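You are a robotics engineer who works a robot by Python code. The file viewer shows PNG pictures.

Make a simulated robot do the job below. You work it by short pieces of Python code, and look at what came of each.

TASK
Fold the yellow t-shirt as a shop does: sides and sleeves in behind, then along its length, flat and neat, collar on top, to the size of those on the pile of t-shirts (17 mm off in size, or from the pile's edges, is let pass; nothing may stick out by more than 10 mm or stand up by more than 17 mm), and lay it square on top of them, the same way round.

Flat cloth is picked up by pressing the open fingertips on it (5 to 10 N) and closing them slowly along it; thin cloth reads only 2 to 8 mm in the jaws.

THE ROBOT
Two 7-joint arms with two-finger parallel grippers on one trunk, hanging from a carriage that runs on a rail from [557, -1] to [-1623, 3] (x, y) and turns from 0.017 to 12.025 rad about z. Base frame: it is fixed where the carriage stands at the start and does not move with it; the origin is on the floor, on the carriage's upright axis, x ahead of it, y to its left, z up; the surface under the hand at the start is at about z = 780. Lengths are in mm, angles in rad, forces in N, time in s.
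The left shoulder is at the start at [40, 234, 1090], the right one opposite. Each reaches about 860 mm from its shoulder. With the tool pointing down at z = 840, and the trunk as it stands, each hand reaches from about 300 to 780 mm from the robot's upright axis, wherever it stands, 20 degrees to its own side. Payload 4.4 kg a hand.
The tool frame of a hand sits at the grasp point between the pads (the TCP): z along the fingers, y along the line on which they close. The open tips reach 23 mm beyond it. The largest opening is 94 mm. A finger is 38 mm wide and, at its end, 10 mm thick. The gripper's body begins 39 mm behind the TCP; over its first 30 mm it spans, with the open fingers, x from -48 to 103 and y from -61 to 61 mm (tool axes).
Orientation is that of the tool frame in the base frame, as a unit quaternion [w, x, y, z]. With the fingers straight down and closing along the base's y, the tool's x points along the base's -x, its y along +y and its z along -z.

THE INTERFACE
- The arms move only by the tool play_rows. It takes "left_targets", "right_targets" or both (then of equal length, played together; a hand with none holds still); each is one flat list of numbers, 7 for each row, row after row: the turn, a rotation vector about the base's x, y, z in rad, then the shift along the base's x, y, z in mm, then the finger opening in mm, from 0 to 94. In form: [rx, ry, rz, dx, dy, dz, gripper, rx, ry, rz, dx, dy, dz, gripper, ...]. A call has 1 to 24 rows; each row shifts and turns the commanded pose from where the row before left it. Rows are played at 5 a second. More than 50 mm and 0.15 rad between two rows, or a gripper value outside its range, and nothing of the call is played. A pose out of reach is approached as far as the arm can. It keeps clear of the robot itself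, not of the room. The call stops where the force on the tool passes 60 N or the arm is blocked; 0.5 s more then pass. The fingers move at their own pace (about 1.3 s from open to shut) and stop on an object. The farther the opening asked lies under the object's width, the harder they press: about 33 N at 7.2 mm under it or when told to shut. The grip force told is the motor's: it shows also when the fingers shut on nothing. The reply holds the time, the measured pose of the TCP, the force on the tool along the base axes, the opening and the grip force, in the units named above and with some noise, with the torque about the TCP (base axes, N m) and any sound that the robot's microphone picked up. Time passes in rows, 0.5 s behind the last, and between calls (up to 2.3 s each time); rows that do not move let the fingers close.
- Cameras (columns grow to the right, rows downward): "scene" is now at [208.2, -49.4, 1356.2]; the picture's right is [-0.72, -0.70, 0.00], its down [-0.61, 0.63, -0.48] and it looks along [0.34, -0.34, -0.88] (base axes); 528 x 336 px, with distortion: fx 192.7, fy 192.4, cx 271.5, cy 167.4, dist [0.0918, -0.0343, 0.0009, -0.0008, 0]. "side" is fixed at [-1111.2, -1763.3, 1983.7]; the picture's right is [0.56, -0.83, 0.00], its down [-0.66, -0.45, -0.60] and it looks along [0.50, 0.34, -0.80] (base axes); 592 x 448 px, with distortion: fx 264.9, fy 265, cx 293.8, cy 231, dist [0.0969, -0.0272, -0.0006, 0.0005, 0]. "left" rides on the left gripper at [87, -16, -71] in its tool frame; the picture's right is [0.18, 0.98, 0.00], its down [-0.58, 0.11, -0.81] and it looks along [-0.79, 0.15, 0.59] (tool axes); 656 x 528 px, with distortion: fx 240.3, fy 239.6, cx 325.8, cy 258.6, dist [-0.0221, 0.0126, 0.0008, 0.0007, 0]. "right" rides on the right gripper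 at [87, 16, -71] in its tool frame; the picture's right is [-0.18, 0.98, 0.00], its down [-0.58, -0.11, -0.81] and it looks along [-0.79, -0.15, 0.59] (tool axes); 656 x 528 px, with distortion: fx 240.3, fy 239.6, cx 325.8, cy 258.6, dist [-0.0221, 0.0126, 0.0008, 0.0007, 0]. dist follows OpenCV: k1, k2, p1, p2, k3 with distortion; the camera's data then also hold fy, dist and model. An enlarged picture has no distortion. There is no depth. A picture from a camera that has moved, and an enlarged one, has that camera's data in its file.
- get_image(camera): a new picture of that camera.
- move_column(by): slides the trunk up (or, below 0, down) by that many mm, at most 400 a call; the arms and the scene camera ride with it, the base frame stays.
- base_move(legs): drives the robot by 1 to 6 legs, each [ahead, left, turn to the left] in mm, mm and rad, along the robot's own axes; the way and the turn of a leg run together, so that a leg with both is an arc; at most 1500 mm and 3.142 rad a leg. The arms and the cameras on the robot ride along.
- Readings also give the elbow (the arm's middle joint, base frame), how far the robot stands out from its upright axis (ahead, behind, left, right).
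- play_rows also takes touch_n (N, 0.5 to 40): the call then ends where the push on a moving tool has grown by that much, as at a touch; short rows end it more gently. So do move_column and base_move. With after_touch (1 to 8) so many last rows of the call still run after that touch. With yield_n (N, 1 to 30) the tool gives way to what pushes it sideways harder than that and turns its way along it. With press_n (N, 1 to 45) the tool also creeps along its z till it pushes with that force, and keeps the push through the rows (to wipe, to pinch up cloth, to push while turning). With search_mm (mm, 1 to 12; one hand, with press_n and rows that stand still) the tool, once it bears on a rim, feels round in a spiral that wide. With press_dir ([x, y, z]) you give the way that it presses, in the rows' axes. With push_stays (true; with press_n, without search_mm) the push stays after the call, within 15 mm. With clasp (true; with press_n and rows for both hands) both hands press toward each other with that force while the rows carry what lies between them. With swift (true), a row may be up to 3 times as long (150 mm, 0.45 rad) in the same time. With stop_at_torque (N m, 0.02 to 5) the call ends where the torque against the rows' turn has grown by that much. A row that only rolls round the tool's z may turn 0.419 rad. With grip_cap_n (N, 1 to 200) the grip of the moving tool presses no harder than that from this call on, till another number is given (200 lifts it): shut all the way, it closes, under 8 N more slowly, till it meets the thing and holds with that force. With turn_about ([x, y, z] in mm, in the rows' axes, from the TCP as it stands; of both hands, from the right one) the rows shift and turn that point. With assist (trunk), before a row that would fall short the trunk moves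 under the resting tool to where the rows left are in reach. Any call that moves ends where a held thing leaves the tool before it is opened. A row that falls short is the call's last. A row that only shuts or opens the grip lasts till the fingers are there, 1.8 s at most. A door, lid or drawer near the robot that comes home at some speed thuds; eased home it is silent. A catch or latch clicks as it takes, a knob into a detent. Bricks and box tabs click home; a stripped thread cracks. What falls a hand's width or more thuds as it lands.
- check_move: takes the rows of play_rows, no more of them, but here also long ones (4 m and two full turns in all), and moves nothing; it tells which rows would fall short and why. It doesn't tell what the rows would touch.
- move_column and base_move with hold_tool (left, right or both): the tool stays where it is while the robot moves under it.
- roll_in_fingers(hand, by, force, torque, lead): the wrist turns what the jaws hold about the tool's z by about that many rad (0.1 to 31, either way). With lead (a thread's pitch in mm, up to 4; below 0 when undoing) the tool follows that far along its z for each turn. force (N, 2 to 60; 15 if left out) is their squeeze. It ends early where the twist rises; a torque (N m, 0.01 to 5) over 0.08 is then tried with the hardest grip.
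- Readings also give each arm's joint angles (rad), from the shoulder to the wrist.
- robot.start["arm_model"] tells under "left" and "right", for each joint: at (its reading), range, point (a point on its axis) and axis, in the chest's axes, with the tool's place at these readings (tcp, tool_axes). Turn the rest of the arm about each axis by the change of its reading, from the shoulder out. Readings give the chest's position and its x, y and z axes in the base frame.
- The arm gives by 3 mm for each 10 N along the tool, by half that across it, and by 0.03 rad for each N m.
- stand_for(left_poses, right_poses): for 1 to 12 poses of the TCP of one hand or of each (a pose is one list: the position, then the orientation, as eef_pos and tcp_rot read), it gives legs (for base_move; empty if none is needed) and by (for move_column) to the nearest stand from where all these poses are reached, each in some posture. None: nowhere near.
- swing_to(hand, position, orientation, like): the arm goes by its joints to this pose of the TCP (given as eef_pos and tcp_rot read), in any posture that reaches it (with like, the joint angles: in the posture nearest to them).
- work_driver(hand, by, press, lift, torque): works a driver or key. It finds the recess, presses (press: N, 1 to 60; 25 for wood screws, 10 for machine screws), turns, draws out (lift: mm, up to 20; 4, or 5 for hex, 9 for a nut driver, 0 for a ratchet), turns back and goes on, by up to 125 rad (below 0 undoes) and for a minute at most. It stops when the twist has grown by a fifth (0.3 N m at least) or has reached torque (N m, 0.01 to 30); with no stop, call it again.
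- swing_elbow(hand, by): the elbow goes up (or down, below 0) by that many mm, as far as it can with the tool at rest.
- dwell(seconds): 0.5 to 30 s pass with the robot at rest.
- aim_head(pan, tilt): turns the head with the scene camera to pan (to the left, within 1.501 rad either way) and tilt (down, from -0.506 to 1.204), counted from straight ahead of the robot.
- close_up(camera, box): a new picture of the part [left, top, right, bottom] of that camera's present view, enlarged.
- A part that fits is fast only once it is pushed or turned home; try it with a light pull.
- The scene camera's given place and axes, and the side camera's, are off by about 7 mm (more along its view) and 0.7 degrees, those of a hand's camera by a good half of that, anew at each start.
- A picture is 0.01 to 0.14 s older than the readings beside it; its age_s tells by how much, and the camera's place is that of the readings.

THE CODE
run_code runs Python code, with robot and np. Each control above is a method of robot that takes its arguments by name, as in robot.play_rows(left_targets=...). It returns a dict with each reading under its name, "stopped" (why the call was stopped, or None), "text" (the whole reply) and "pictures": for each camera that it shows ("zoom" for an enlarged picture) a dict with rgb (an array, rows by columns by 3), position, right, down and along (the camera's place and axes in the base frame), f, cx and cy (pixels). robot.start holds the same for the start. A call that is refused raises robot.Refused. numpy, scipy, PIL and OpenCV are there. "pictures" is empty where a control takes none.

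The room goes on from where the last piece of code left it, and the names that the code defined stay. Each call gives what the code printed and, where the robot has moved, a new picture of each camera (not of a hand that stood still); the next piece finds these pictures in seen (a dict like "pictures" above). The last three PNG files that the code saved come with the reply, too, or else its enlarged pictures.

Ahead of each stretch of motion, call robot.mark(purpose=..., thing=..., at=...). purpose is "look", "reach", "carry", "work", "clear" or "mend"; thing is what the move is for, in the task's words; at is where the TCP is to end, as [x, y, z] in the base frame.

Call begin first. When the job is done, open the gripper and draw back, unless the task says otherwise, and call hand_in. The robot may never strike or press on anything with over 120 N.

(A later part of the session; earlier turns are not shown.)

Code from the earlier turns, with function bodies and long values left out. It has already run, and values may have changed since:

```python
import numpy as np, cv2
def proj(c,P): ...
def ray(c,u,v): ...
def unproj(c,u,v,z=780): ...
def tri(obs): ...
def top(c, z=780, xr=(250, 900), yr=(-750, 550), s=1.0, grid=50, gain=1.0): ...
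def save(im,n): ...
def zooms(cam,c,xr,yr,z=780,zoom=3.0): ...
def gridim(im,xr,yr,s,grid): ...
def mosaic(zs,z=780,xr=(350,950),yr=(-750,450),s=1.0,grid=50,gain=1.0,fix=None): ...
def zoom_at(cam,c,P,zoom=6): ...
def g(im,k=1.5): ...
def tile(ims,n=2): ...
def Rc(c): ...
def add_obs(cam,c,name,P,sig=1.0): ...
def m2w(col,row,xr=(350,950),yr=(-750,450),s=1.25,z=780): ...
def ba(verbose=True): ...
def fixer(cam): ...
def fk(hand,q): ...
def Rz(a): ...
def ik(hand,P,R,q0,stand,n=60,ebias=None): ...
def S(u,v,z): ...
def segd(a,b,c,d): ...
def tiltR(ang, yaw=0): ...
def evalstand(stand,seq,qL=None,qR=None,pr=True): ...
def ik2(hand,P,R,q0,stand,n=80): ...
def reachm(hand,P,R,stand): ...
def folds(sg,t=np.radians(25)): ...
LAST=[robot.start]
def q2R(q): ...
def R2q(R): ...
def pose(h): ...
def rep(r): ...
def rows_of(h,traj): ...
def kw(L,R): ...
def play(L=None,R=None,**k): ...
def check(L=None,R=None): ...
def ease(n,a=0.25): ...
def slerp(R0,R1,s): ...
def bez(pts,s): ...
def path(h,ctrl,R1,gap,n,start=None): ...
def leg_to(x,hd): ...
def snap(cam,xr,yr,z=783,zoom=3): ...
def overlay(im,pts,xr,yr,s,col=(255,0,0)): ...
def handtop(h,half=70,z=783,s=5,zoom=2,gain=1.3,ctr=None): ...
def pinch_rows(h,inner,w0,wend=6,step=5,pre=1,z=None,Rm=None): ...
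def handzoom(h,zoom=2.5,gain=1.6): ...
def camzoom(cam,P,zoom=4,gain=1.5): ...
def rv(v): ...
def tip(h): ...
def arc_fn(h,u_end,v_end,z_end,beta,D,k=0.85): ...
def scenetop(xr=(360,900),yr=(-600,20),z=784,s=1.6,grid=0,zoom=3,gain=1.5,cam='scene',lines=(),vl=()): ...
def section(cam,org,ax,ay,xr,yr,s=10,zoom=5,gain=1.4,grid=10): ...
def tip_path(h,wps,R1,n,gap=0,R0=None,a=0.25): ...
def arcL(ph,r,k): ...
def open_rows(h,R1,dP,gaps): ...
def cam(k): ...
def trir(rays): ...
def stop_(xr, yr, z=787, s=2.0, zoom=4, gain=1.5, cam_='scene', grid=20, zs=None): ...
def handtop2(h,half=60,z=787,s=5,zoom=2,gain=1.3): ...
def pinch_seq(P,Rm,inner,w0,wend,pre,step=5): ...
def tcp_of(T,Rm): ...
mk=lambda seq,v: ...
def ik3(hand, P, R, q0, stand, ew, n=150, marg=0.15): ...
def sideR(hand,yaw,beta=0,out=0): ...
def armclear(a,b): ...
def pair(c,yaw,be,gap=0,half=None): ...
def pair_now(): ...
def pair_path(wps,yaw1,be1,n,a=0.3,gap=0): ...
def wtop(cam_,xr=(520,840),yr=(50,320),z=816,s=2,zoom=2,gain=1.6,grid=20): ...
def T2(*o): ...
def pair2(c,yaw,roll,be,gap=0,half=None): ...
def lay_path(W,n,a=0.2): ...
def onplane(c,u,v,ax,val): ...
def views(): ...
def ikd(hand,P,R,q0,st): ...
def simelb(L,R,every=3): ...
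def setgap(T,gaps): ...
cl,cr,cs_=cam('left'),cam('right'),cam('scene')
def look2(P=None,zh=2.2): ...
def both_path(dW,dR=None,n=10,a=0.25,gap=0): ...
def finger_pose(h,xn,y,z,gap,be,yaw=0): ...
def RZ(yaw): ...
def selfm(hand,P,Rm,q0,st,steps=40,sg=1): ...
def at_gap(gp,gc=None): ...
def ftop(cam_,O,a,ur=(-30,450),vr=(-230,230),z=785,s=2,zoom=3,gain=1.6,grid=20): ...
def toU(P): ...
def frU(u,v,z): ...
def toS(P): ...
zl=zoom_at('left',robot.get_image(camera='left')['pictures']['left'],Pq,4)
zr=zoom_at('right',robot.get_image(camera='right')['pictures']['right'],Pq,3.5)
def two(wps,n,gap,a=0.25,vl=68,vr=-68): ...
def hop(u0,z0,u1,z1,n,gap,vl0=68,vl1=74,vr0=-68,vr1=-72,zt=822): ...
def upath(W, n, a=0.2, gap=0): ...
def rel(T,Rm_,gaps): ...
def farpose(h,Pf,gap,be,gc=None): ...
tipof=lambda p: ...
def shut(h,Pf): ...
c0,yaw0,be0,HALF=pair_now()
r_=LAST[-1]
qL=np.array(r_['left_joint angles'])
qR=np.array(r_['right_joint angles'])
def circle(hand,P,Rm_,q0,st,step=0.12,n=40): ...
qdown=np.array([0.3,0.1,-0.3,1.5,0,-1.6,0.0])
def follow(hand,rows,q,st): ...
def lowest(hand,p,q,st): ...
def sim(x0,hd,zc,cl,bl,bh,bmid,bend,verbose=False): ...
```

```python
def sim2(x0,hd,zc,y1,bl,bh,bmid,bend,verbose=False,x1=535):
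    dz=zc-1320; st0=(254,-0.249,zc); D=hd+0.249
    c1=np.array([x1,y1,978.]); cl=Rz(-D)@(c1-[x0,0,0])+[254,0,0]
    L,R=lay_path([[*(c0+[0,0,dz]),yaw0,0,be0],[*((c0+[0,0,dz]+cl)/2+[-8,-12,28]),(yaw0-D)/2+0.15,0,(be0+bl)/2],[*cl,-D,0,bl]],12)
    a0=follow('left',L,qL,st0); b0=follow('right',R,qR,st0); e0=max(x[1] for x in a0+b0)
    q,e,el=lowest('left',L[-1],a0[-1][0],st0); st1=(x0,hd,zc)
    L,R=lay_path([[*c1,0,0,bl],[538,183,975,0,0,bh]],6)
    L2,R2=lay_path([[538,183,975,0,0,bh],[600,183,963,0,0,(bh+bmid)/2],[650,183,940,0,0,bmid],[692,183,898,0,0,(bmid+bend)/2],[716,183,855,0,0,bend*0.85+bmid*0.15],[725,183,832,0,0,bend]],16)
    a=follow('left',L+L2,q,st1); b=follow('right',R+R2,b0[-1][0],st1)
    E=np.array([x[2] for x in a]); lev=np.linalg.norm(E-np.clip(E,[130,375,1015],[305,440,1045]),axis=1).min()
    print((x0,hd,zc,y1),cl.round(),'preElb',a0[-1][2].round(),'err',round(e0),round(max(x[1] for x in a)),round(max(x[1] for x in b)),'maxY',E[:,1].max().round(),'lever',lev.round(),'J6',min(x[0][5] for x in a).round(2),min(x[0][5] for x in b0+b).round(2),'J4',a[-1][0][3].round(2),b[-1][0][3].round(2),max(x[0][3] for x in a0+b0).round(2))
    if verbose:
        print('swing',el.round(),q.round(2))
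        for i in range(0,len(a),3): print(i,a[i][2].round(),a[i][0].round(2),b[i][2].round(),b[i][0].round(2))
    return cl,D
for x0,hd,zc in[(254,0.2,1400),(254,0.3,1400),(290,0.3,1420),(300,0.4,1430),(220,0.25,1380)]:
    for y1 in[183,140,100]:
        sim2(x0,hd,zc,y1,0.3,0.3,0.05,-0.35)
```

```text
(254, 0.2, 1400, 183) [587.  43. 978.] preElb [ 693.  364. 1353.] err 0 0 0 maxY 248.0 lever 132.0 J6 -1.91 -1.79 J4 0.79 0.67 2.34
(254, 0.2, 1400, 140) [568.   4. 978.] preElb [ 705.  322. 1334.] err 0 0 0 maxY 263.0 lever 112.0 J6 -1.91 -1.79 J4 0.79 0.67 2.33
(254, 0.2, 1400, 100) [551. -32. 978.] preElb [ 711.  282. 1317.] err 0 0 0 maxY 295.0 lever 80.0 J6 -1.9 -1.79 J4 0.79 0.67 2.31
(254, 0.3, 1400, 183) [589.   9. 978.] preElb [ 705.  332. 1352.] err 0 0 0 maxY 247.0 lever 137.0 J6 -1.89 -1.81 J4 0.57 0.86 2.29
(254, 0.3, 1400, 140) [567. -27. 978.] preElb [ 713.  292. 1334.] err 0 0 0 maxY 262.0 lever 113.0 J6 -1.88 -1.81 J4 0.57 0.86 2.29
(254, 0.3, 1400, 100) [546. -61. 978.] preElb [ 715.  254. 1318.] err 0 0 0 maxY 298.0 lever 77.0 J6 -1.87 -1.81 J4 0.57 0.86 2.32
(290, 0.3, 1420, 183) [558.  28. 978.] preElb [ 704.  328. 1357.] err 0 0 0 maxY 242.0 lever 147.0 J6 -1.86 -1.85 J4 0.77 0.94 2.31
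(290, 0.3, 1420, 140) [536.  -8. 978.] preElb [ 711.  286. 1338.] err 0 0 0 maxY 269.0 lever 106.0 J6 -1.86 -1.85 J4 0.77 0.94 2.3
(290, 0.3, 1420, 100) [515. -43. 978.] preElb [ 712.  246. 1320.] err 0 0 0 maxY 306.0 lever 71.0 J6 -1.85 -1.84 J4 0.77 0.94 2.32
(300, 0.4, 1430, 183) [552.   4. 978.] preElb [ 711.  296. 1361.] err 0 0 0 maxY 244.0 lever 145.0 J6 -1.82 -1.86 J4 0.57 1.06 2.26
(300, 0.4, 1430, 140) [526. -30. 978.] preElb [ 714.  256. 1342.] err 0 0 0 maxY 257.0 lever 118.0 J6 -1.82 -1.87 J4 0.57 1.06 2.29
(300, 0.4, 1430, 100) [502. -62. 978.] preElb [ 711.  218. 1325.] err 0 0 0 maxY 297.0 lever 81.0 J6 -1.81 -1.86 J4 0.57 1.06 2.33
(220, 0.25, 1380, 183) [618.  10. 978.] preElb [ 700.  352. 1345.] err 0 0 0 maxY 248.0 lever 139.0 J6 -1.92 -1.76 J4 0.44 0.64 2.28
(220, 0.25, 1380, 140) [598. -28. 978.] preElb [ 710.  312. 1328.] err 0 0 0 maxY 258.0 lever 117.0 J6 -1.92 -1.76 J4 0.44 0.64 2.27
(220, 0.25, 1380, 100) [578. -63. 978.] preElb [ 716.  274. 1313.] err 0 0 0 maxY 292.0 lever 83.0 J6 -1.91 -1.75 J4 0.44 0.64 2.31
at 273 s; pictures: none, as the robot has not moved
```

```python
def swingpath(hand,p,q,st):
    o=selfm(hand,p[0],p[1],q,st,45,1); o=[x for x in o if x[1]<1]
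    k=int(np.argmin([x[2][2] for x in o])); return o[k],np.array([x[2] for x in o[:k+1]])
def sim3(x0,hd,zc,y1,bl,bh,bmid,bend,x1=535,dyaw=0,verbose=False):
    dz=zc-1320; st0=(254,-0.249,zc); D=hd+0.249
    c1=np.array([x1,y1,978.]); cl=Rz(-D)@(c1-[x0,0,0])+[254,0,0]
    L,R=lay_path([[*(c0+[0,0,dz]),yaw0,0,be0],[*cl,-D+dyaw,0,bl]],10)
    a0=follow('left',L,qL,st0); b0=follow('right',R,qR,st0); e0=max(x[1] for x in a0+b0)
    (q,e,el),SP=swingpath('left',L[-1],a0[-1][0],st0); st1=(x0,hd,zc)
    L,R=lay_path([[*c1,dyaw,0,bl],[538,183,975,0,0,bh]],6)
    L2,R2=lay_path([[538,183,975,0,0,bh],[600,183,963,0,0,(bh+bmid)/2],[650,183,940,0,0,bmid],[692,183,898,0,0,(bmid+bend)/2],[716,183,855,0,0,bend*0.85+bmid*0.15],[725,183,832,0,0,bend]],16)
    a=follow('left',L+L2,q,st1); b=follow('right',R+R2,b0[-1][0],st1)
    E=np.array([x[2] for x in a]); lev=np.linalg.norm(E-np.clip(E,[130,375,1015],[305,440,1045]),axis=1).min()
    print((x0,hd,zc,y1,x1,dyaw),cl.round(),'swingY',SP[:,1].max().round(),'err',round(e0),round(max(x[1] for x in a)),round(max(x[1] for x in b)),'maxY',E[:,1].max().round(),'lever',lev.round(),'J6',min(x[0][5] for x in a).round(2),min(x[0][5] for x in b0+b).round(2),'J4',a[-1][0][3].round(2),b[-1][0][3].round(2),max(x[0][3] for x in a0+b0).round(2))
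    if verbose:
        print('pre',a0[-1][2].round(),'swing',el.round(),q.round(2))
        for i in range(0,len(a),3): print(i,a[i][2].round(),a[i][0].round(2),b[i][2].round(),b[i][0].round(2))
    return cl,D
for x0,hd,zc in[(290,0.3,1420),(300,0.4,1440),(330,0.35,1470),(355,0.33,1500)]:
    for y1,x1 in[(130,535),(100,535),(70,535),(100,500)]:
        sim3(x0,hd,zc,y1,0.2,0.2,0.0,-0.33,x1)
```

```text
(290, 0.3, 1420, 130, 535, 0) [531. -17. 978.] swingY 394.0 err 0 0 0 maxY 277.0 lever 99.0 J6 -1.89 -1.78 J4 0.8 0.96 2.27
(290, 0.3, 1420, 100, 535, 0) [515. -43. 978.] swingY 367.0 err 0 0 0 maxY 297.0 lever 78.0 J6 -1.88 -1.77 J4 0.8 0.96 2.26
(290, 0.3, 1420, 70, 535, 0) [500. -68. 978.] swingY 339.0 err 0 0 0 maxY 320.0 lever 56.0 J6 -1.87 -1.77 J4 0.8 0.96 2.3
(290, 0.3, 1420, 100, 500, 0) [485. -24. 978.] swingY 384.0 err 0 0 0 maxY 313.0 lever 64.0 J6 -1.88 -1.84 J4 0.8 0.96 2.33
(300, 0.4, 1440, 130, 535, 0) [520. -38. 978.] swingY 371.0 err 0 0 0 maxY 265.0 lever 113.0 J6 -1.83 -1.76 J4 0.53 1.03 2.2
(300, 0.4, 1440, 100, 535, 0) [502. -62. 978.] swingY 346.0 err 0 0 0 maxY 288.0 lever 91.0 J6 -1.82 -1.76 J4 0.53 1.03 2.24
(300, 0.4, 1440, 70, 535, 0) [484. -86. 978.] swingY 321.0 err 0 0 0 maxY 314.0 lever 70.0 J6 -1.81 -1.76 J4 0.53 1.03 2.29
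(300, 0.4, 1440, 100, 500, 0) [474. -41. 978.] swingY 367.0 err 0 0 0 maxY 304.0 lever 77.0 J6 -1.81 -1.82 J4 0.53 1.03 2.26
(330, 0.35, 1470, 130, 535, 0) [497.  -8. 978.] swingY 401.0 err 0 0 0 maxY 278.0 lever 113.0 J6 -1.75 -1.74 J4 0.69 0.94 2.2
(330, 0.35, 1470, 100, 535, 0) [480. -33. 978.] swingY 377.0 err 0 0 0 maxY 322.0 lever 85.0 J6 -1.74 -1.74 J4 0.69 0.94 2.19
(330, 0.35, 1470, 70, 535, 0) [463. -58. 978.] swingY 352.0 err 0 0 0 maxY 348.0 lever 75.0 J6 -1.72 -1.74 J4 0.69 0.94 2.22
(330, 0.35, 1470, 100, 500, 0) [451. -13. 978.] swingY 397.0 err 0 0 0 maxY 320.0 lever 86.0 J6 -1.74 -1.79 J4 0.69 0.94 2.25
(355, 0.33, 1500, 130, 535, 0) [476.  10. 978.] swingY 417.0 err 0 0 0 maxY 297.0 lever 121.0 J6 -1.67 -1.7 J4 0.69 0.84 2.16
(355, 0.33, 1500, 100, 535, 0) [459. -15. 978.] swingY 394.0 err 0 0 0 maxY 342.0 lever 103.0 J6 -1.65 -1.7 J4 0.69 0.84 2.15
(355, 0.33, 1500, 70, 535, 0) [443. -40. 978.] swingY 370.0 err 0 0 0 maxY 368.0 lever 101.0 J6 -1.63 -1.7 J4 0.69 0.84 2.17
(355, 0.33, 1500, 100, 500, 0) [430.   4. 978.] swingY 413.0 err 0 0 0 maxY 352.0 lever 102.0 J6 -1.64 -1.74 J4 0.69 0.84 2.2
at 273 s; pictures: none, as the robot has not moved
```

```python
sim3(310,0.45,1440,100,0.25,0.25,0.0,-0.33,545,verbose=True)
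robot.mark(purpose='carry',thing='yellow t-shirt',at=list(pose('left')[0]+[0,0,120]))
r=rep(robot.move_column(by=120))
P=(tip('left')+tip('right'))/2
a=camzoom('side',P+[20,0,-40],6,1.9)
save(tile([handzoom('left',1.3,1.8),handzoom('right',1.3,1.3),cv2.resize(a[110:350,150:440],None,fx=2.2,fy=2.2,interpolation=cv2.INTER_CUBIC),camzoom('scene',P,4,1.6)]),'b.png')
```

```text
(310, 0.45, 1440, 100, 545, 0) [498. -75. 978.] swingY 338.0 err 0 0 0 maxY 299.0 lever 83.0 J6 -1.81 -1.82 J4 0.51 1.13 2.26
pre [ 711.  202. 1335.] swing [ 323.  264. 1068.] [-0.17  0.15 -0.66  2.17 -0.04 -1.7  -1.36]
0 [ 191.  252. 1069.] [-0.17  0.17 -0.64  2.18 -0.02 -1.7  -1.36] [ 693. -230. 1158.] [ 0.64  0.46 -1.75  2.23  0.36 -1.81  0.66]
3 [ 182.  283. 1073.] [-0.16  0.25 -0.54  2.19  0.09 -1.67 -1.41] [ 685. -183. 1149.] [ 0.66  0.34 -1.71  2.12  0.41 -1.82  0.64]
6 [ 185.  298. 1076.] [-0.14  0.28 -0.49  2.17  0.15 -1.67 -1.44] [ 683. -163. 1149.] [ 0.67  0.28 -1.68  2.05  0.44 -1.81  0.62]
9 [ 244.  294. 1070.] [ 0.    0.2  -0.51  2.01  0.17 -1.76 -1.45] [ 704. -186. 1165.] [ 0.71  0.36 -1.61  2.    0.56 -1.67  0.51]
12 [ 314.  288. 1076.] [ 0.17  0.1  -0.53  1.74  0.18 -1.81 -1.46] [ 719. -205. 1180.] [ 0.74  0.43 -1.53  1.86  0.73 -1.5   0.33]
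15 [ 381.  280. 1094.] [ 0.33  0.01 -0.54  1.39  0.19 -1.79 -1.49] [ 721. -207. 1183.] [ 0.74  0.44 -1.48  1.63  0.93 -1.34  0.09]
18 [ 447.  268. 1126.] [ 0.5  -0.1  -0.55  0.92  0.19 -1.66 -1.52] [ 713. -187. 1174.] [ 0.73  0.38 -1.44  1.32  1.12 -1.25 -0.18]
21 [ 499.  256. 1165.] [ 0.65 -0.19 -0.54  0.51  0.2  -1.49 -1.56] [ 704. -167. 1166.] [ 0.71  0.32 -1.42  1.13  1.2  -1.21 -0.34]
t 275.4 stopped None base [255.1, 0.9, -0.249] chest [253.8, -0.3, 1439.7]
  left [ 443.2 -128.2  928. ] S [ 62.2  80.1 928. ] F [0.9, 1.2, -0.1] gap 7.6 grip 30.7 elb [602.0, 99.0, 1186.0] q [ 0.86 -0.07 -2.1   1.72  0.63 -1.55  1.  ]
  right [ 475.5 -278.3  927.6] S [ 69.4 -73.3 927.6] F [0.5, -1.1, 2.1] gap 8.3 grip 19.5 elb [366.0, -547.0, 1271.0] q [ 0.94  0.86 -2.1   2.08  0.25 -0.96 -0.21]
at 275 s; pictures: scene, right, left, side, b.png
```

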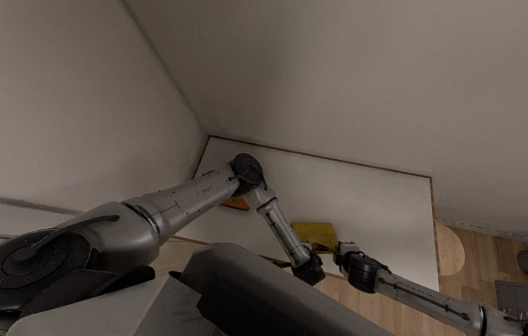

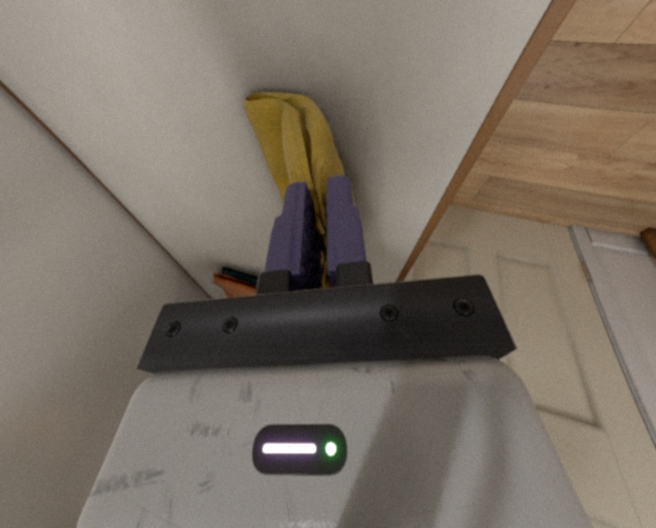

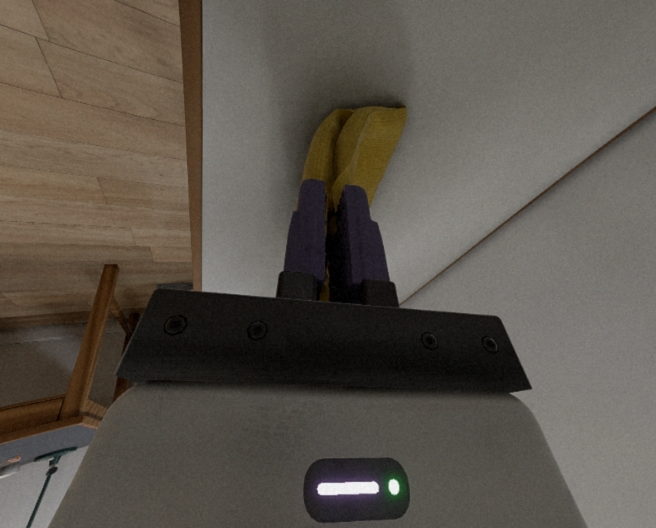

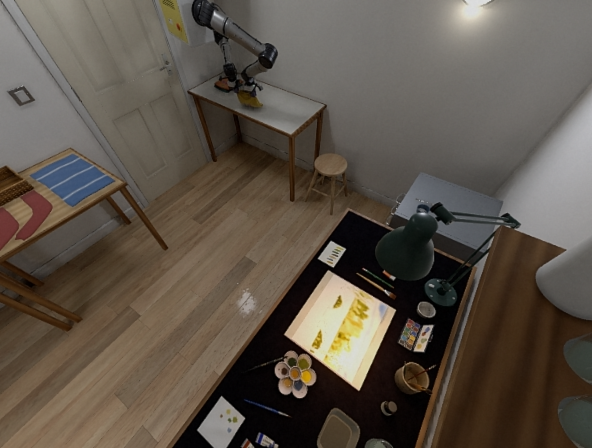

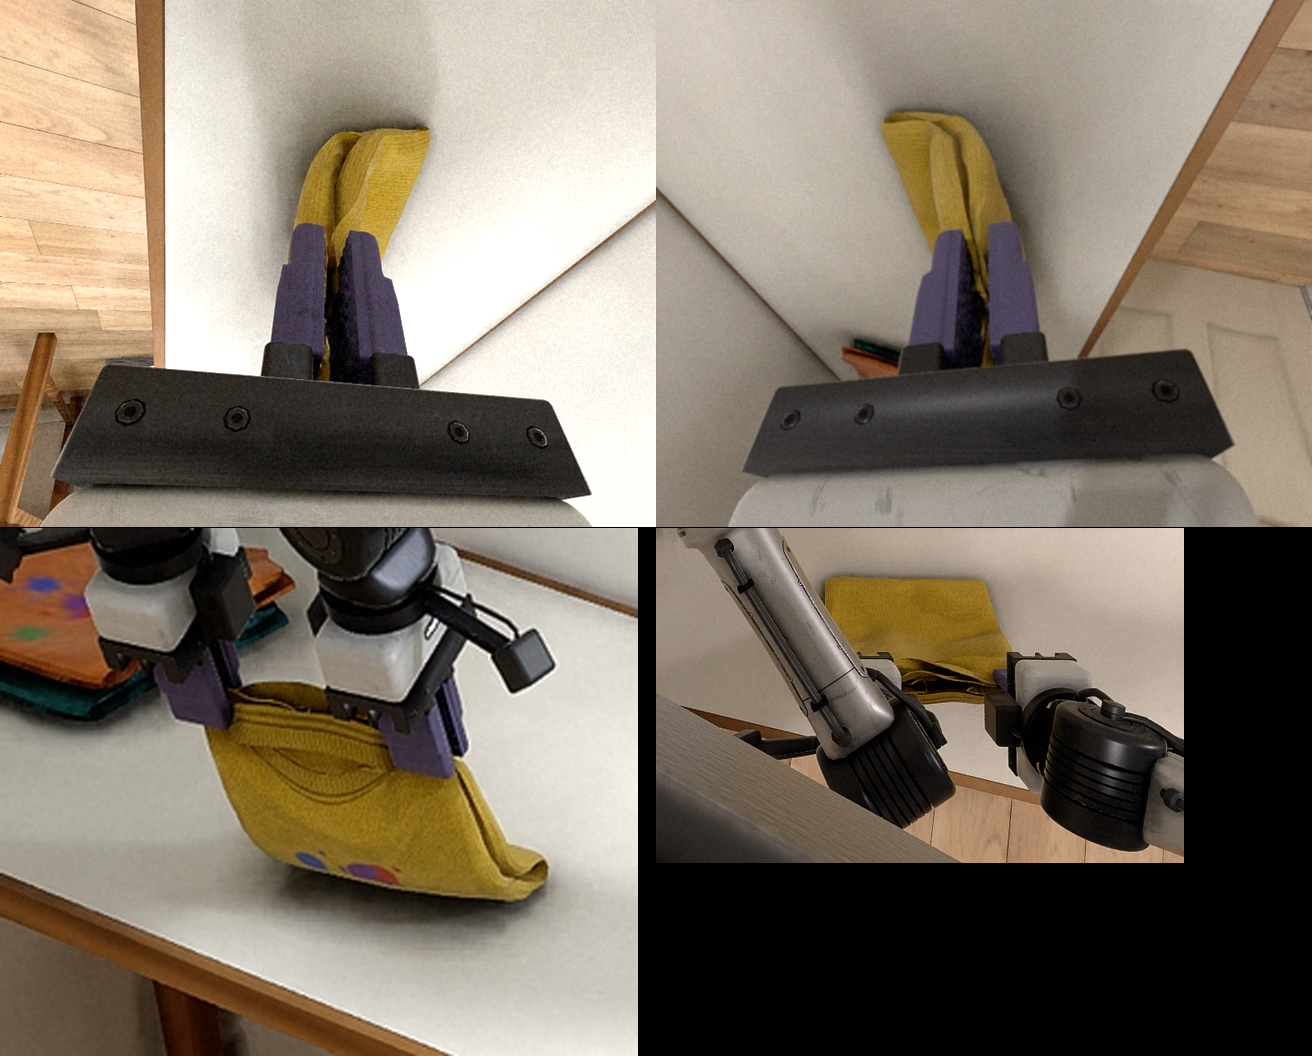

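```python
c,yw,be,hf=pair_now(); print(c,yw,be,hf)
D=0.45+0.249
cl=Rz(-D)@(np.array([540,95,1008.])-[310,0,0])+[254,0,0]; print(cl)
L,R=lay_path([[*c,yw,0,be],[478,-195,965,yw-0.1,0,0.27],[486,-150,1000,-0.2,0,0.26],[*cl,-D,0,0.25]],18)
check(L,R); simelb(L,R,6)
r_=LAST[-1]; q=follow('left',L,np.array(r_['left_joint angles']),(254,-0.249,1440))[-1][0]
(qq,e,el),SP=swingpath('left',L[-1],q,(254,-0.249,1440)); print(SP[::3].round(),el,qq)
```

```text
[ 465.51317213 -201.93523232  905.6805079 ] 0.2128572040058614 0.27754597135063563 76.86618153537383
[ 491.18977485  -75.27290817 1008.        ]
left_targets 18 max step 16.8 0.086
right_targets 18 max step 17.3 0.086
every row is in reach
5 0 0 [ 634.  108. 1219.] [ 368. -557. 1294.] [ 0.98 -0.02 -2.06  1.9   0.69 -1.61  0.95] [ 1.02  0.91 -2.07  2.24  0.35 -1.09 -0.17]
11 0 0 [ 689.  166. 1286.] [ 398. -513. 1244.] [ 1.19  0.16 -2.15  2.16  0.67 -1.45  0.62] [ 0.89  0.73 -1.92  2.38  0.39 -1.53  0.31]
17 0 0 [ 712.  215. 1339.] [ 414. -431. 1172.] [ 1.35  0.3  -2.3   2.25  0.59 -1.21  0.28] [ 0.71  0.47 -1.79  2.34  0.41 -1.87  0.73]
[[ 708.  228. 1325.]
 [ 689.  264. 1284.]
 [ 663.  293. 1245.]
 [ 631.  313. 1209.]
 [ 594.  327. 1175.]
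 [ 553.  333. 1145.]
 [ 509.  332. 1119.]
 [ 461.  323. 1097.]
 [ 412.  307. 1080.]
 [ 362.  282. 1070.]] [ 329.48246387  260.69369382 1067.2685289 ] [-0.14821166  0.15149081 -0.68430732  2.25303138 -0.0400478  -1.80006737 -1.33398029]
at 275 s; pictures: scene, side
```

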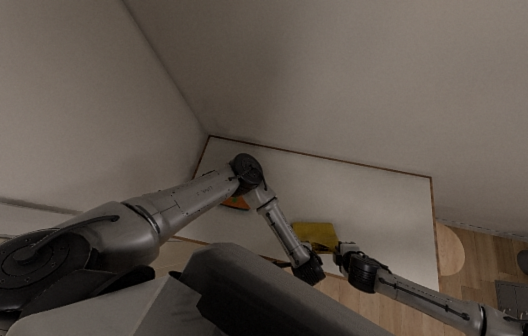

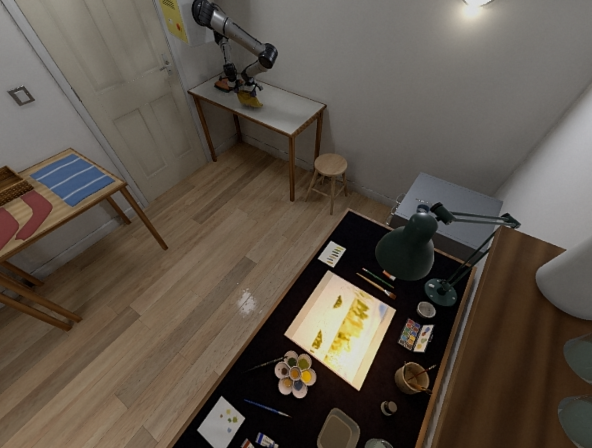

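```python
HALF=77.0
L,R=lay_path([[*c,yw,0,be],[478,-195,965,yw-0.1,0,0.27],[486,-150,1000,-0.2,0,0.26],[*cl,-D,0,0.25]],18)
robot.mark(purpose='carry',thing='yellow t-shirt',at=list(L[-1][0]))
r=play(L,R)
P=(tip('left')+tip('right'))/2
a=camzoom('side',P+[0,0,-70],6,1.9)
save(tile([handzoom('left',1.0,1.8),handzoom('right',1.0,1.3),cv2.resize(a[110:350,150:440],None,fx=2.2,fy=2.2,interpolation=cv2.INTER_CUBIC),camzoom('scene',P,3,1.6)]),'b.png')
r_=LAST[-1]; (qq,e,el),SP=swingpath('left',pose('left'),np.array(r_['left_joint angles']),(254,-0.249,r_['chest position'][2])); print(SP[::3].round(),el,qq)
```

```text
t 279.4 stopped None base [255.1, 0.9, -0.249] chest [253.9, -0.3, 1439.8]
  left [ 535.9  -12.7 1030.9] S [ 172.6  178.8 1030.9] F [2.6, -1.0, 0.4] gap 7.4 grip 30.9 elb [709.0, 229.0, 1326.0] q [ 1.31  0.34 -2.25  2.26  0.58 -1.24  0.23]
  right [ 436.8 -130.7 1030.7] S [  55.5   78.7 1030.7] F [-0.7, -0.2, 1.6] gap 7.9 grip 18.6 elb [411.0, -431.0, 1170.0] q [ 0.7   0.48 -1.79  2.34  0.4  -1.88  0.72]
[[ 703.  242. 1312.]
 [ 682.  276. 1272.]
 [ 653.  301. 1234.]
 [ 620.  320. 1198.]
 [ 581.  331. 1166.]
 [ 539.  335. 1137.]
 [ 494.  331. 1112.]
 [ 446.  320. 1091.]
 [ 396.  301. 1076.]
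 [ 346.  273. 1068.]] [ 314.61158153  250.06922557 1067.11589986] [-0.18143617  0.11152453 -0.64418809  2.25663861 -0.06996763 -1.79735951 -1.39495036]
at 280 s; pictures: scene, right, left, side, b.png
```

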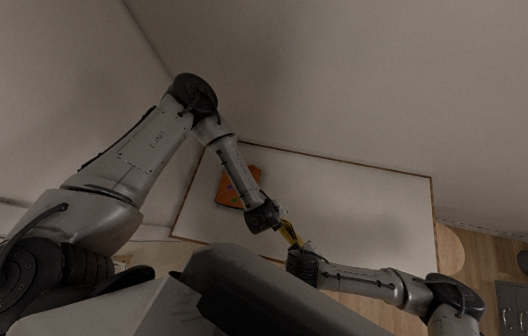

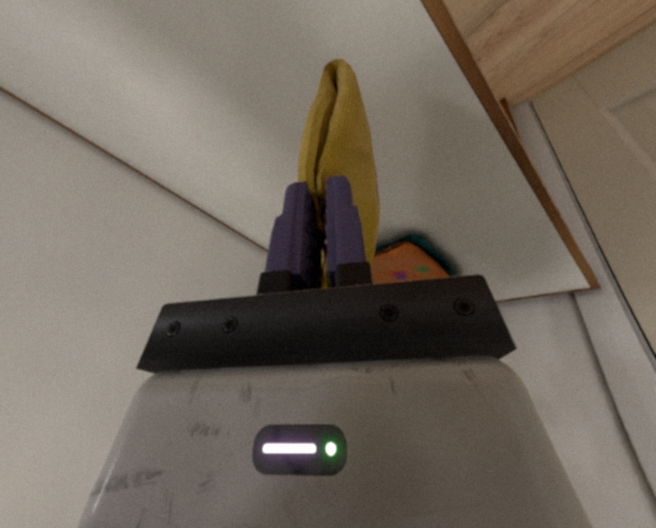

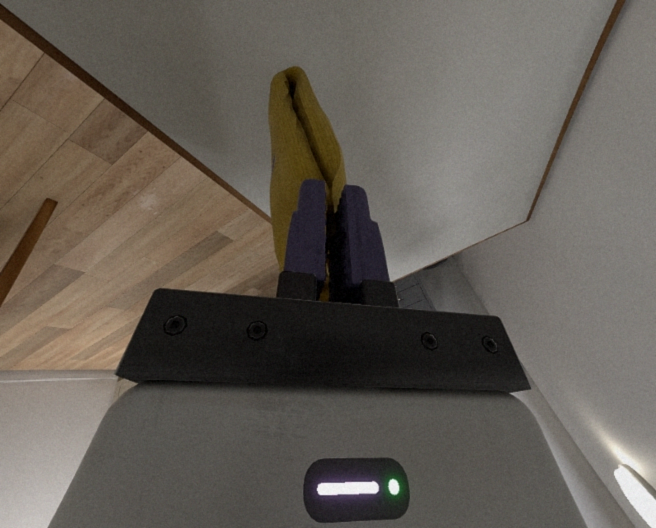

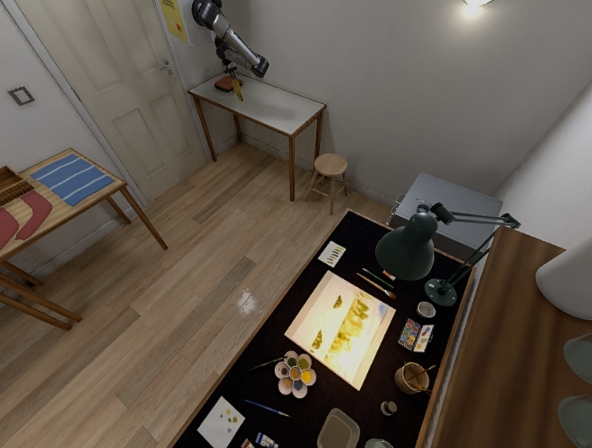

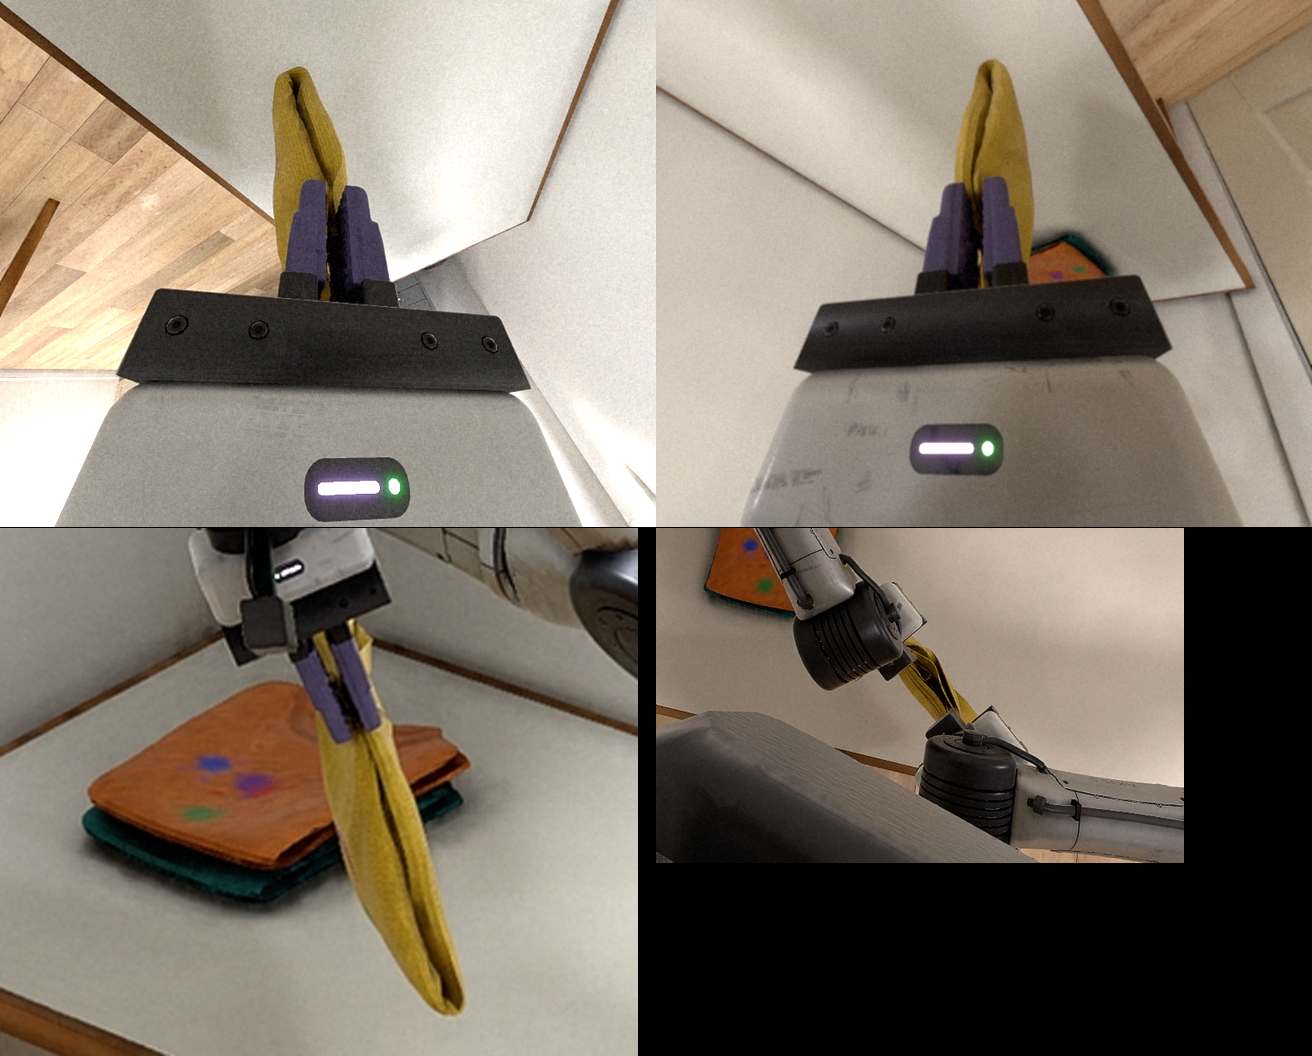

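```python
robot.mark(purpose='carry',thing='yellow t-shirt',at=list(pose('left')[0]))
r=rep(robot.swing_elbow(hand='left',by=-270))
leg=leg_to(310,0.45); print(leg)
E=np.array(r['left_elbow']); 
for s in np.linspace(0,1,5): print((Rz(D*s)@(E-[254,0,0])+[254+56*s,0,0]).round())
```

```text
t 282.9 stopped None base [255.1, 0.9, -0.249] chest [254.1, -0.3, 1439.3]
  left [ 536.3  -12.5 1030.9] S [ 173.   178.9 1030.9] F [-1.1, -0.2, 0.0] gap 7.4 grip 31.0 elb [364.0, 284.0, 1070.0] q [-0.07  0.24 -0.77  2.26  0.04 -1.8  -1.2 ]
  right [ 437.2 -130.4 1030.9] S [  55.9   78.9 1030.9] F [-0.7, 1.1, 1.1] gap 7.9 grip 18.4 elb [411.0, -431.0, 1170.0] q [ 0.7   0.48 -1.79  2.35  0.4  -1.88  0.72]
[55.75107071514436, -5.621922973219821, 0.6990000000000001]
[ 364.  284. 1070.]
[ 327.  299. 1070.]
[ 288.  304. 1070.]
[ 249.  301. 1070.]
[ 211.  288. 1070.]
at 283 s; pictures: scene, side
```

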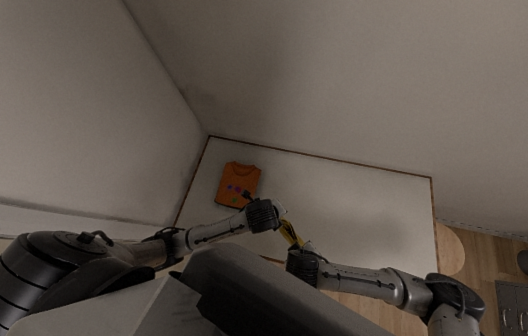

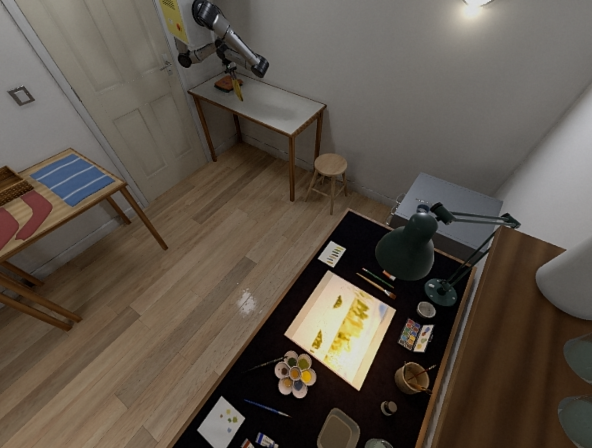

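```python
r_=LAST[-1]; q0=np.array(r_['left_joint angles']); qr0=np.array(r_['right_joint angles'])
def after(x0,hd,zc,q,bh=0.25,bmid=0.0,bend=-0.33,show=True):
    c,yw,be,hf=pair_now(); Dd=hd+0.249; dz=zc-1439.3
    c1=Rz(Dd)@(c-[254,0,0])+[x0,0,dz]; st1=(x0,hd,zc)
    L,R=lay_path([[*c1,yw+Dd,0,be],[530,183,978,0,0,bh]],8)
    L2,R2=lay_path([[530,183,978,0,0,bh],[600,183,963,0,0,(bh+bmid)/2],[650,183,940,0,0,bmid],[692,183,898,0,0,(bmid+bend)/2],[716,183,855,0,0,bend*0.85+bmid*0.15],[725,183,832,0,0,bend]],16)
    a=follow('left',L+L2,q,st1); b=follow('right',R+R2,qr0,st1)
    E=np.array([x[2] for x in a]); lev=np.linalg.norm(E-np.clip(E,[130,375,1015],[305,440,1045]),axis=1).min()
    print((x0,hd,zc),c1.round(),'err',round(max(x[1] for x in a)),round(max(x[1] for x in b)),'maxY',E[np.argmax(E[:,1])].round(),'lever',lev.round(),'J4',a[-1][0][3].round(2),b[-1][0][3].round(2))
for s in[(310,0.45,1439),(330,0.55,1439),(350,0.62,1439),(370,0.7,1439),(350,0.5,1490),(380,0.6,1490)]: after(*s,q0)
save(tile([camzoom('side',[230,390,1030],6,1.9),camzoom('scene',[230,390,1030],2.5,2.2)]),'a.png')
```

```text
(310, 0.45, 1439) [ 540.   95. 1008.] err 0 0 maxY [ 177.  347. 1089.] lever 50.0 J4 0.52 1.13
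(330, 0.55, 1439) [ 549.  118. 1008.] err 0 0 maxY [ 173.  331. 1086.] lever 59.0 J4 0.47 1.29
(350, 0.62, 1439) [ 561.  133. 1008.] err 0 0 maxY [ 171.  320. 1087.] lever 68.0 J4 0.53 1.4
(370, 0.7, 1439) [ 569.  149. 1008.] err 0 0 maxY [ 168.  307. 1086.] lever 79.0 J4 0.56 1.5
(350, 0.5, 1490) [ 575.  106. 1059.] err 7 0 maxY [ 168.  342. 1149.] lever 96.0 J4 0.41 1.08
(380, 0.6, 1490) [ 593.  128. 1059.] err 0 0 maxY [ 164.  326. 1150.] lever 103.0 J4 0.37 1.24
at 285 s; pictures: a.png
```

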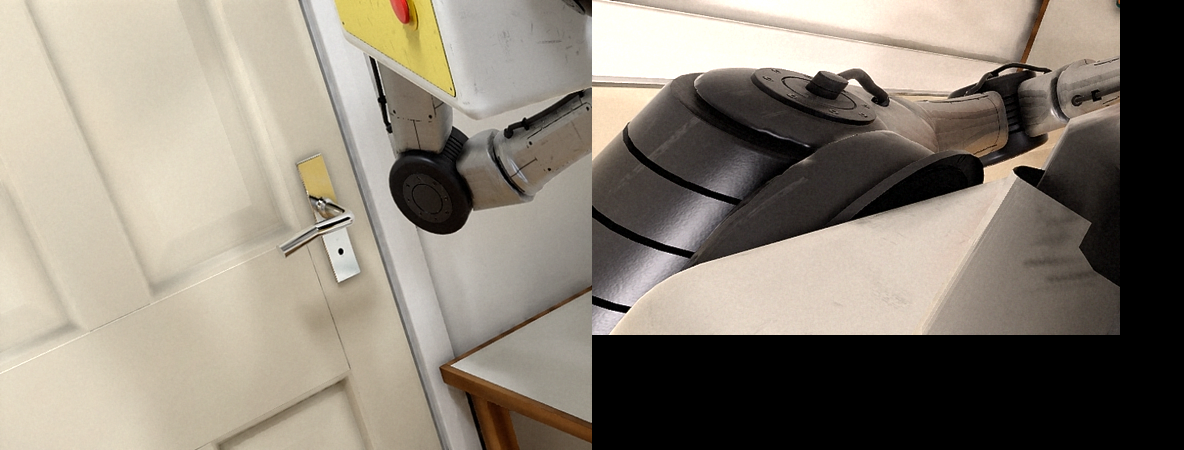

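```python
def after2(x0,hd,zc,bh=0.25,bmid=0.0,bend=-0.33):
    c,yw,be,hf=pair_now(); Dd=hd+0.249; dz=zc-1439.3
    c1=Rz(Dd)@(c-[254,0,0])+[x0,0,dz]; st1=(x0,hd,zc)
    E0=np.array(LAST[-1]['left_elbow'])+[0,0,dz]
    T=np.array([Rz(Dd*s)@(E0-[254,0,0])+[254+(x0-254)*s,0,0] for s in np.linspace(0,1,20)])
    dl=lambda E:np.linalg.norm(E-np.clip(E,[130,375,1015],[305,440,1045]),axis=1).min()
    L,R=lay_path([[*c1,yw+Dd,0,be],[535,183,978,0,0,bh]],8)
    L2,R2=lay_path([[535,183,978,0,0,bh],[600,183,963,0,0,(bh+bmid)/2],[650,183,940,0,0,bmid],[692,183,898,0,0,(bmid+bend)/2],[716,183,855,0,0,bend*0.85+bmid*0.15],[725,183,832,0,0,bend]],16)
    a=follow('left',L+L2,q0,st1); b=follow('right',R+R2,qr0,st1)
    E=np.array([x[2] for x in a]); F=np.array([x[2] for x in b])
    print((x0,hd,zc),c1.round(),'err',round(max(x[1] for x in a)),round(max(x[1] for x in b)),'maxY',E[np.argmax(E[:,1])].round(),'lever turn',dl(T).round(),'lay',dl(E).round(),'Relb',F[np.argmax(F[:,0])].round(),'J4',a[-1][0][3].round(2),b[-1][0][3].round(2),max(x[0][3] for x in b).round(2),'J6',min(x[0][5] for x in a).round(2),min(x[0][5] for x in b).round(2))
for s in[(370,0.7,1439),(375,0.75,1439),(390,0.8,1439),(360,0.6,1470),(375,0.65,1475),(380,0.6,1490),(360,0.55,1480)]: after2(*s)
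```

```text
(370, 0.7, 1439) [ 569.  149. 1008.] err 0 0 maxY [ 174.  306. 1085.] lever turn 75.0 lay 79.0 Relb [ 830. -183. 1189.] J4 0.56 1.5 2.34 J6 -1.8 -1.95
(375, 0.75, 1439) [ 567.  159. 1008.] err 0 0 maxY [ 173.  297. 1083.] lever turn 75.0 lay 86.0 Relb [ 845. -176. 1192.] J4 0.49 1.55 2.34 J6 -1.79 -1.97
(390, 0.8, 1439) [ 573.  168. 1008.] err 0 0 maxY [ 172.  288. 1084.] lever turn 75.0 lay 94.0 Relb [ 870. -163. 1195.] J4 0.55 1.6 2.34 J6 -1.8 -1.99
(360, 0.6, 1470) [ 573.  128. 1039.] err 0 0 maxY [ 171.  324. 1121.] lever turn 90.0 lay 87.0 Relb [ 795. -187. 1209.] J4 0.33 1.28 2.33 J6 -1.78 -1.88
(375, 0.65, 1475) [ 581.  139. 1044.] err 0 0 maxY [ 168.  315. 1127.] lever turn 93.0 lay 95.0 Relb [ 816. -178. 1211.] J4 0.31 1.34 2.33 J6 -1.78 -1.88
(380, 0.6, 1490) [ 593.  128. 1059.] err 0 0 maxY [ 169.  325. 1148.] lever turn 104.0 lay 103.0 Relb [ 805. -180. 1218.] J4 0.37 1.24 2.33 J6 -1.78 -1.88
(360, 0.55, 1480) [ 579.  118. 1049.] err 0 0 maxY [ 171.  333. 1136.] lever turn 96.0 lay 91.0 Relb [ 782. -188. 1214.] J4 0.39 1.2 2.33 J6 -1.78 -1.88
at 285 s; pictures: none, as the robot has not moved
```

```python
after2(375,0.62,1475)
robot.mark(purpose='carry',thing='yellow t-shirt',at=[580,209,1067])
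r=rep(robot.move_column(by=36))
leg=leg_to(375,0.62); print(leg)
r=rep(robot.base_move(legs=[leg]))
print(pair_now())
```

```text
(375, 0.62, 1475) [ 586.  133. 1044.] err 0 0 maxY [ 169.  321. 1130.] lever turn 93.0 lay 92.0 Relb [ 809. -182. 1209.] J4 0.45 1.31 2.33 J6 -1.78 -1.88
t 286.0 stopped None base [255.1, 0.9, -0.249] chest [253.9, -0.5, 1474.9]
  left [ 536.1  -12.8 1066.6] S [ 172.8  178.7 1066.6] F [0.2, -0.3, -0.6] gap 7.4 grip 31.0 elb [363.0, 283.0, 1105.0] q [-0.07  0.24 -0.77  2.26  0.04 -1.8  -1.2 ]
  right [ 436.5 -130.7 1066.6] S [  55.2   78.7 1066.6] F [-1.3, 0.8, 0.7] gap 7.9 grip 18.3 elb [414.0, -431.0, 1207.0] q [ 0.71  0.47 -1.8   2.35  0.41 -1.88  0.73]
[121.63427650714331, -22.825572080315936, 0.869]
t 288.9 stopped None base [373.2, -1.5, 0.606] chest [374.3, 0.0, 1474.9]
  left [ 567.8  206.  1066.9] S [ 240.   389.3 1066.9] F [-0.7, -0.8, -0.8] gap 7.4 grip 30.2 elb [231.0, 268.0, 1105.0] q [-0.07  0.24 -0.77  2.26  0.04 -1.8  -1.2 ]
  right [ 592.7   53.8 1066.8] S [ 239.5  235.1 1066.8] F [-0.4, 0.3, 1.2] gap 7.9 grip 18.4 elb [805.0, -160.0, 1207.0] q [ 0.71  0.47 -1.79  2.34  0.42 -1.88  0.73]
(array([ 585.9267011 ,  130.76130465, 1044.57825336]), np.float64(0.1618848379590141), np.float64(0.2522914093743618), np.float64(77.15673754963753))
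at 289 s; pictures: scene, right, left, side
```

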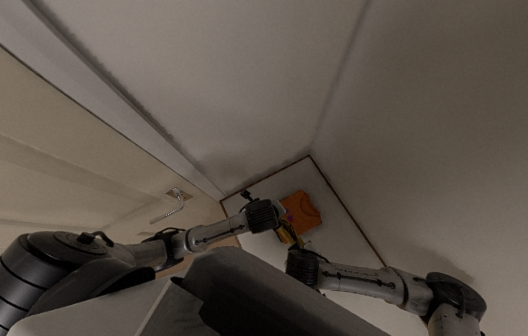

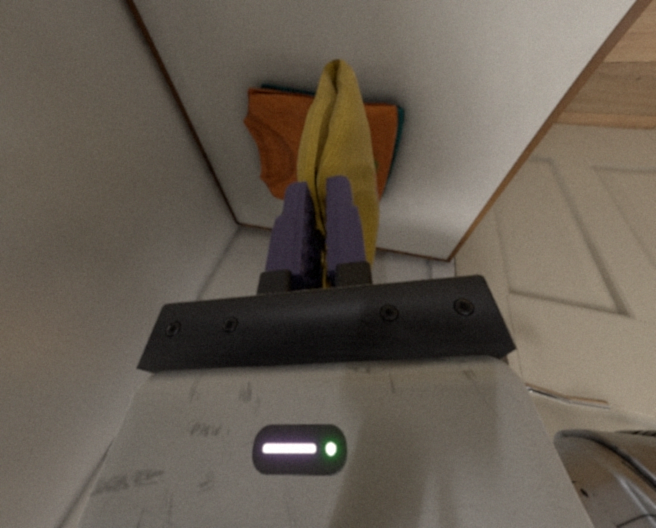

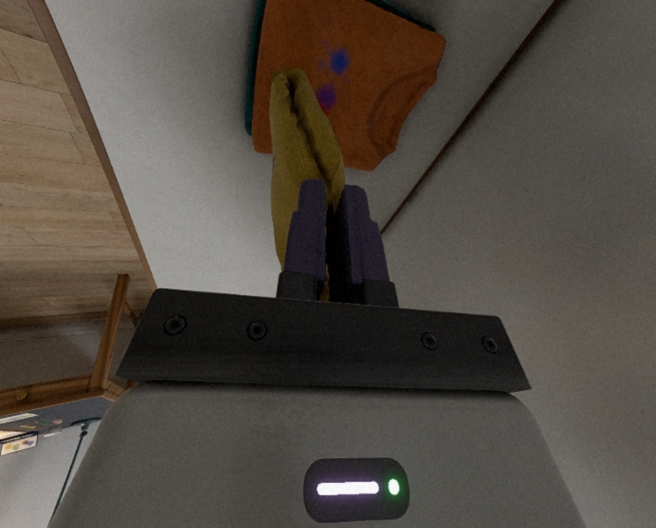

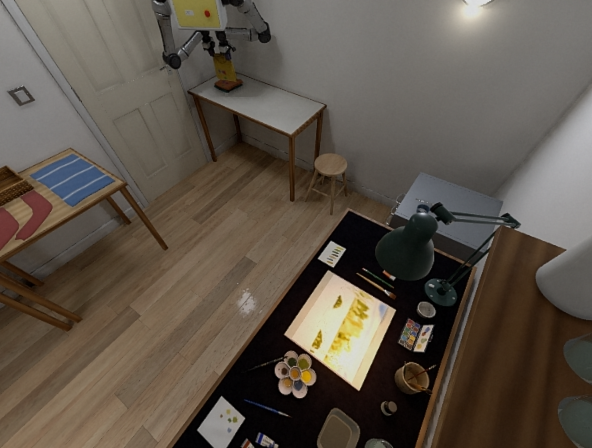

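```python
save(tile([wtop('left',xr=(520,820),yr=(60,310),z=812,s=2.4,zoom=2,gain=2.2),wtop('right',xr=(520,820),yr=(60,310),z=812,s=2.4,zoom=2,gain=2.0),wtop('scene',xr=(520,820),yr=(60,310),z=812,s=2.4,zoom=5,gain=2.2)],3),'a.png')
cs_=robot.get_image(camera='side')['pictures']['side']; zs=zoom_at('side',cs_,[600,140,920],6); zs_f=fixer('side')(zs)
cv2.imwrite('b.png',cv2.resize(g(zs['rgb'],1.9)[100:350,170:430,::-1],None,fx=4,fy=4,interpolation=cv2.INTER_CUBIC))
cl_=robot.get_image(camera='left')['pictures']['left']; cr_=robot.get_image(camera='right')['pictures']['right']
zl=robot.close_up(camera='left',box=[230,40,361,145])['pictures']['zoom']; zr=robot.close_up(camera='right',box=[270,30,401,135])['pictures']['zoom']
save(tile([g(zl['rgb'],2.2),g(zr['rgb'],1.9)]),'c.png')
```

```text
Traceback (most recent call last):
  File "code143", line 2, in <module>
    cs_=robot.get_image(camera='side')['pictures']['side']; zs=zoom_at('side',cs_,[600,140,920],6); zs_f=fixer('side')(zs)
                                                                                                         ~~~~~~~~~~~~~^^^^
  File "code5", line 54, in f
    M=Rc(c); c=dict(c); c['position']=c['position']+M@CAL[cam][:3]; M=M@Rot.from_rotvec(CAL[cam][3:]).as_matrix()
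                                                      ~~~^^^^^
KeyError: 'side'
at 289 s; pictures: a.png
```

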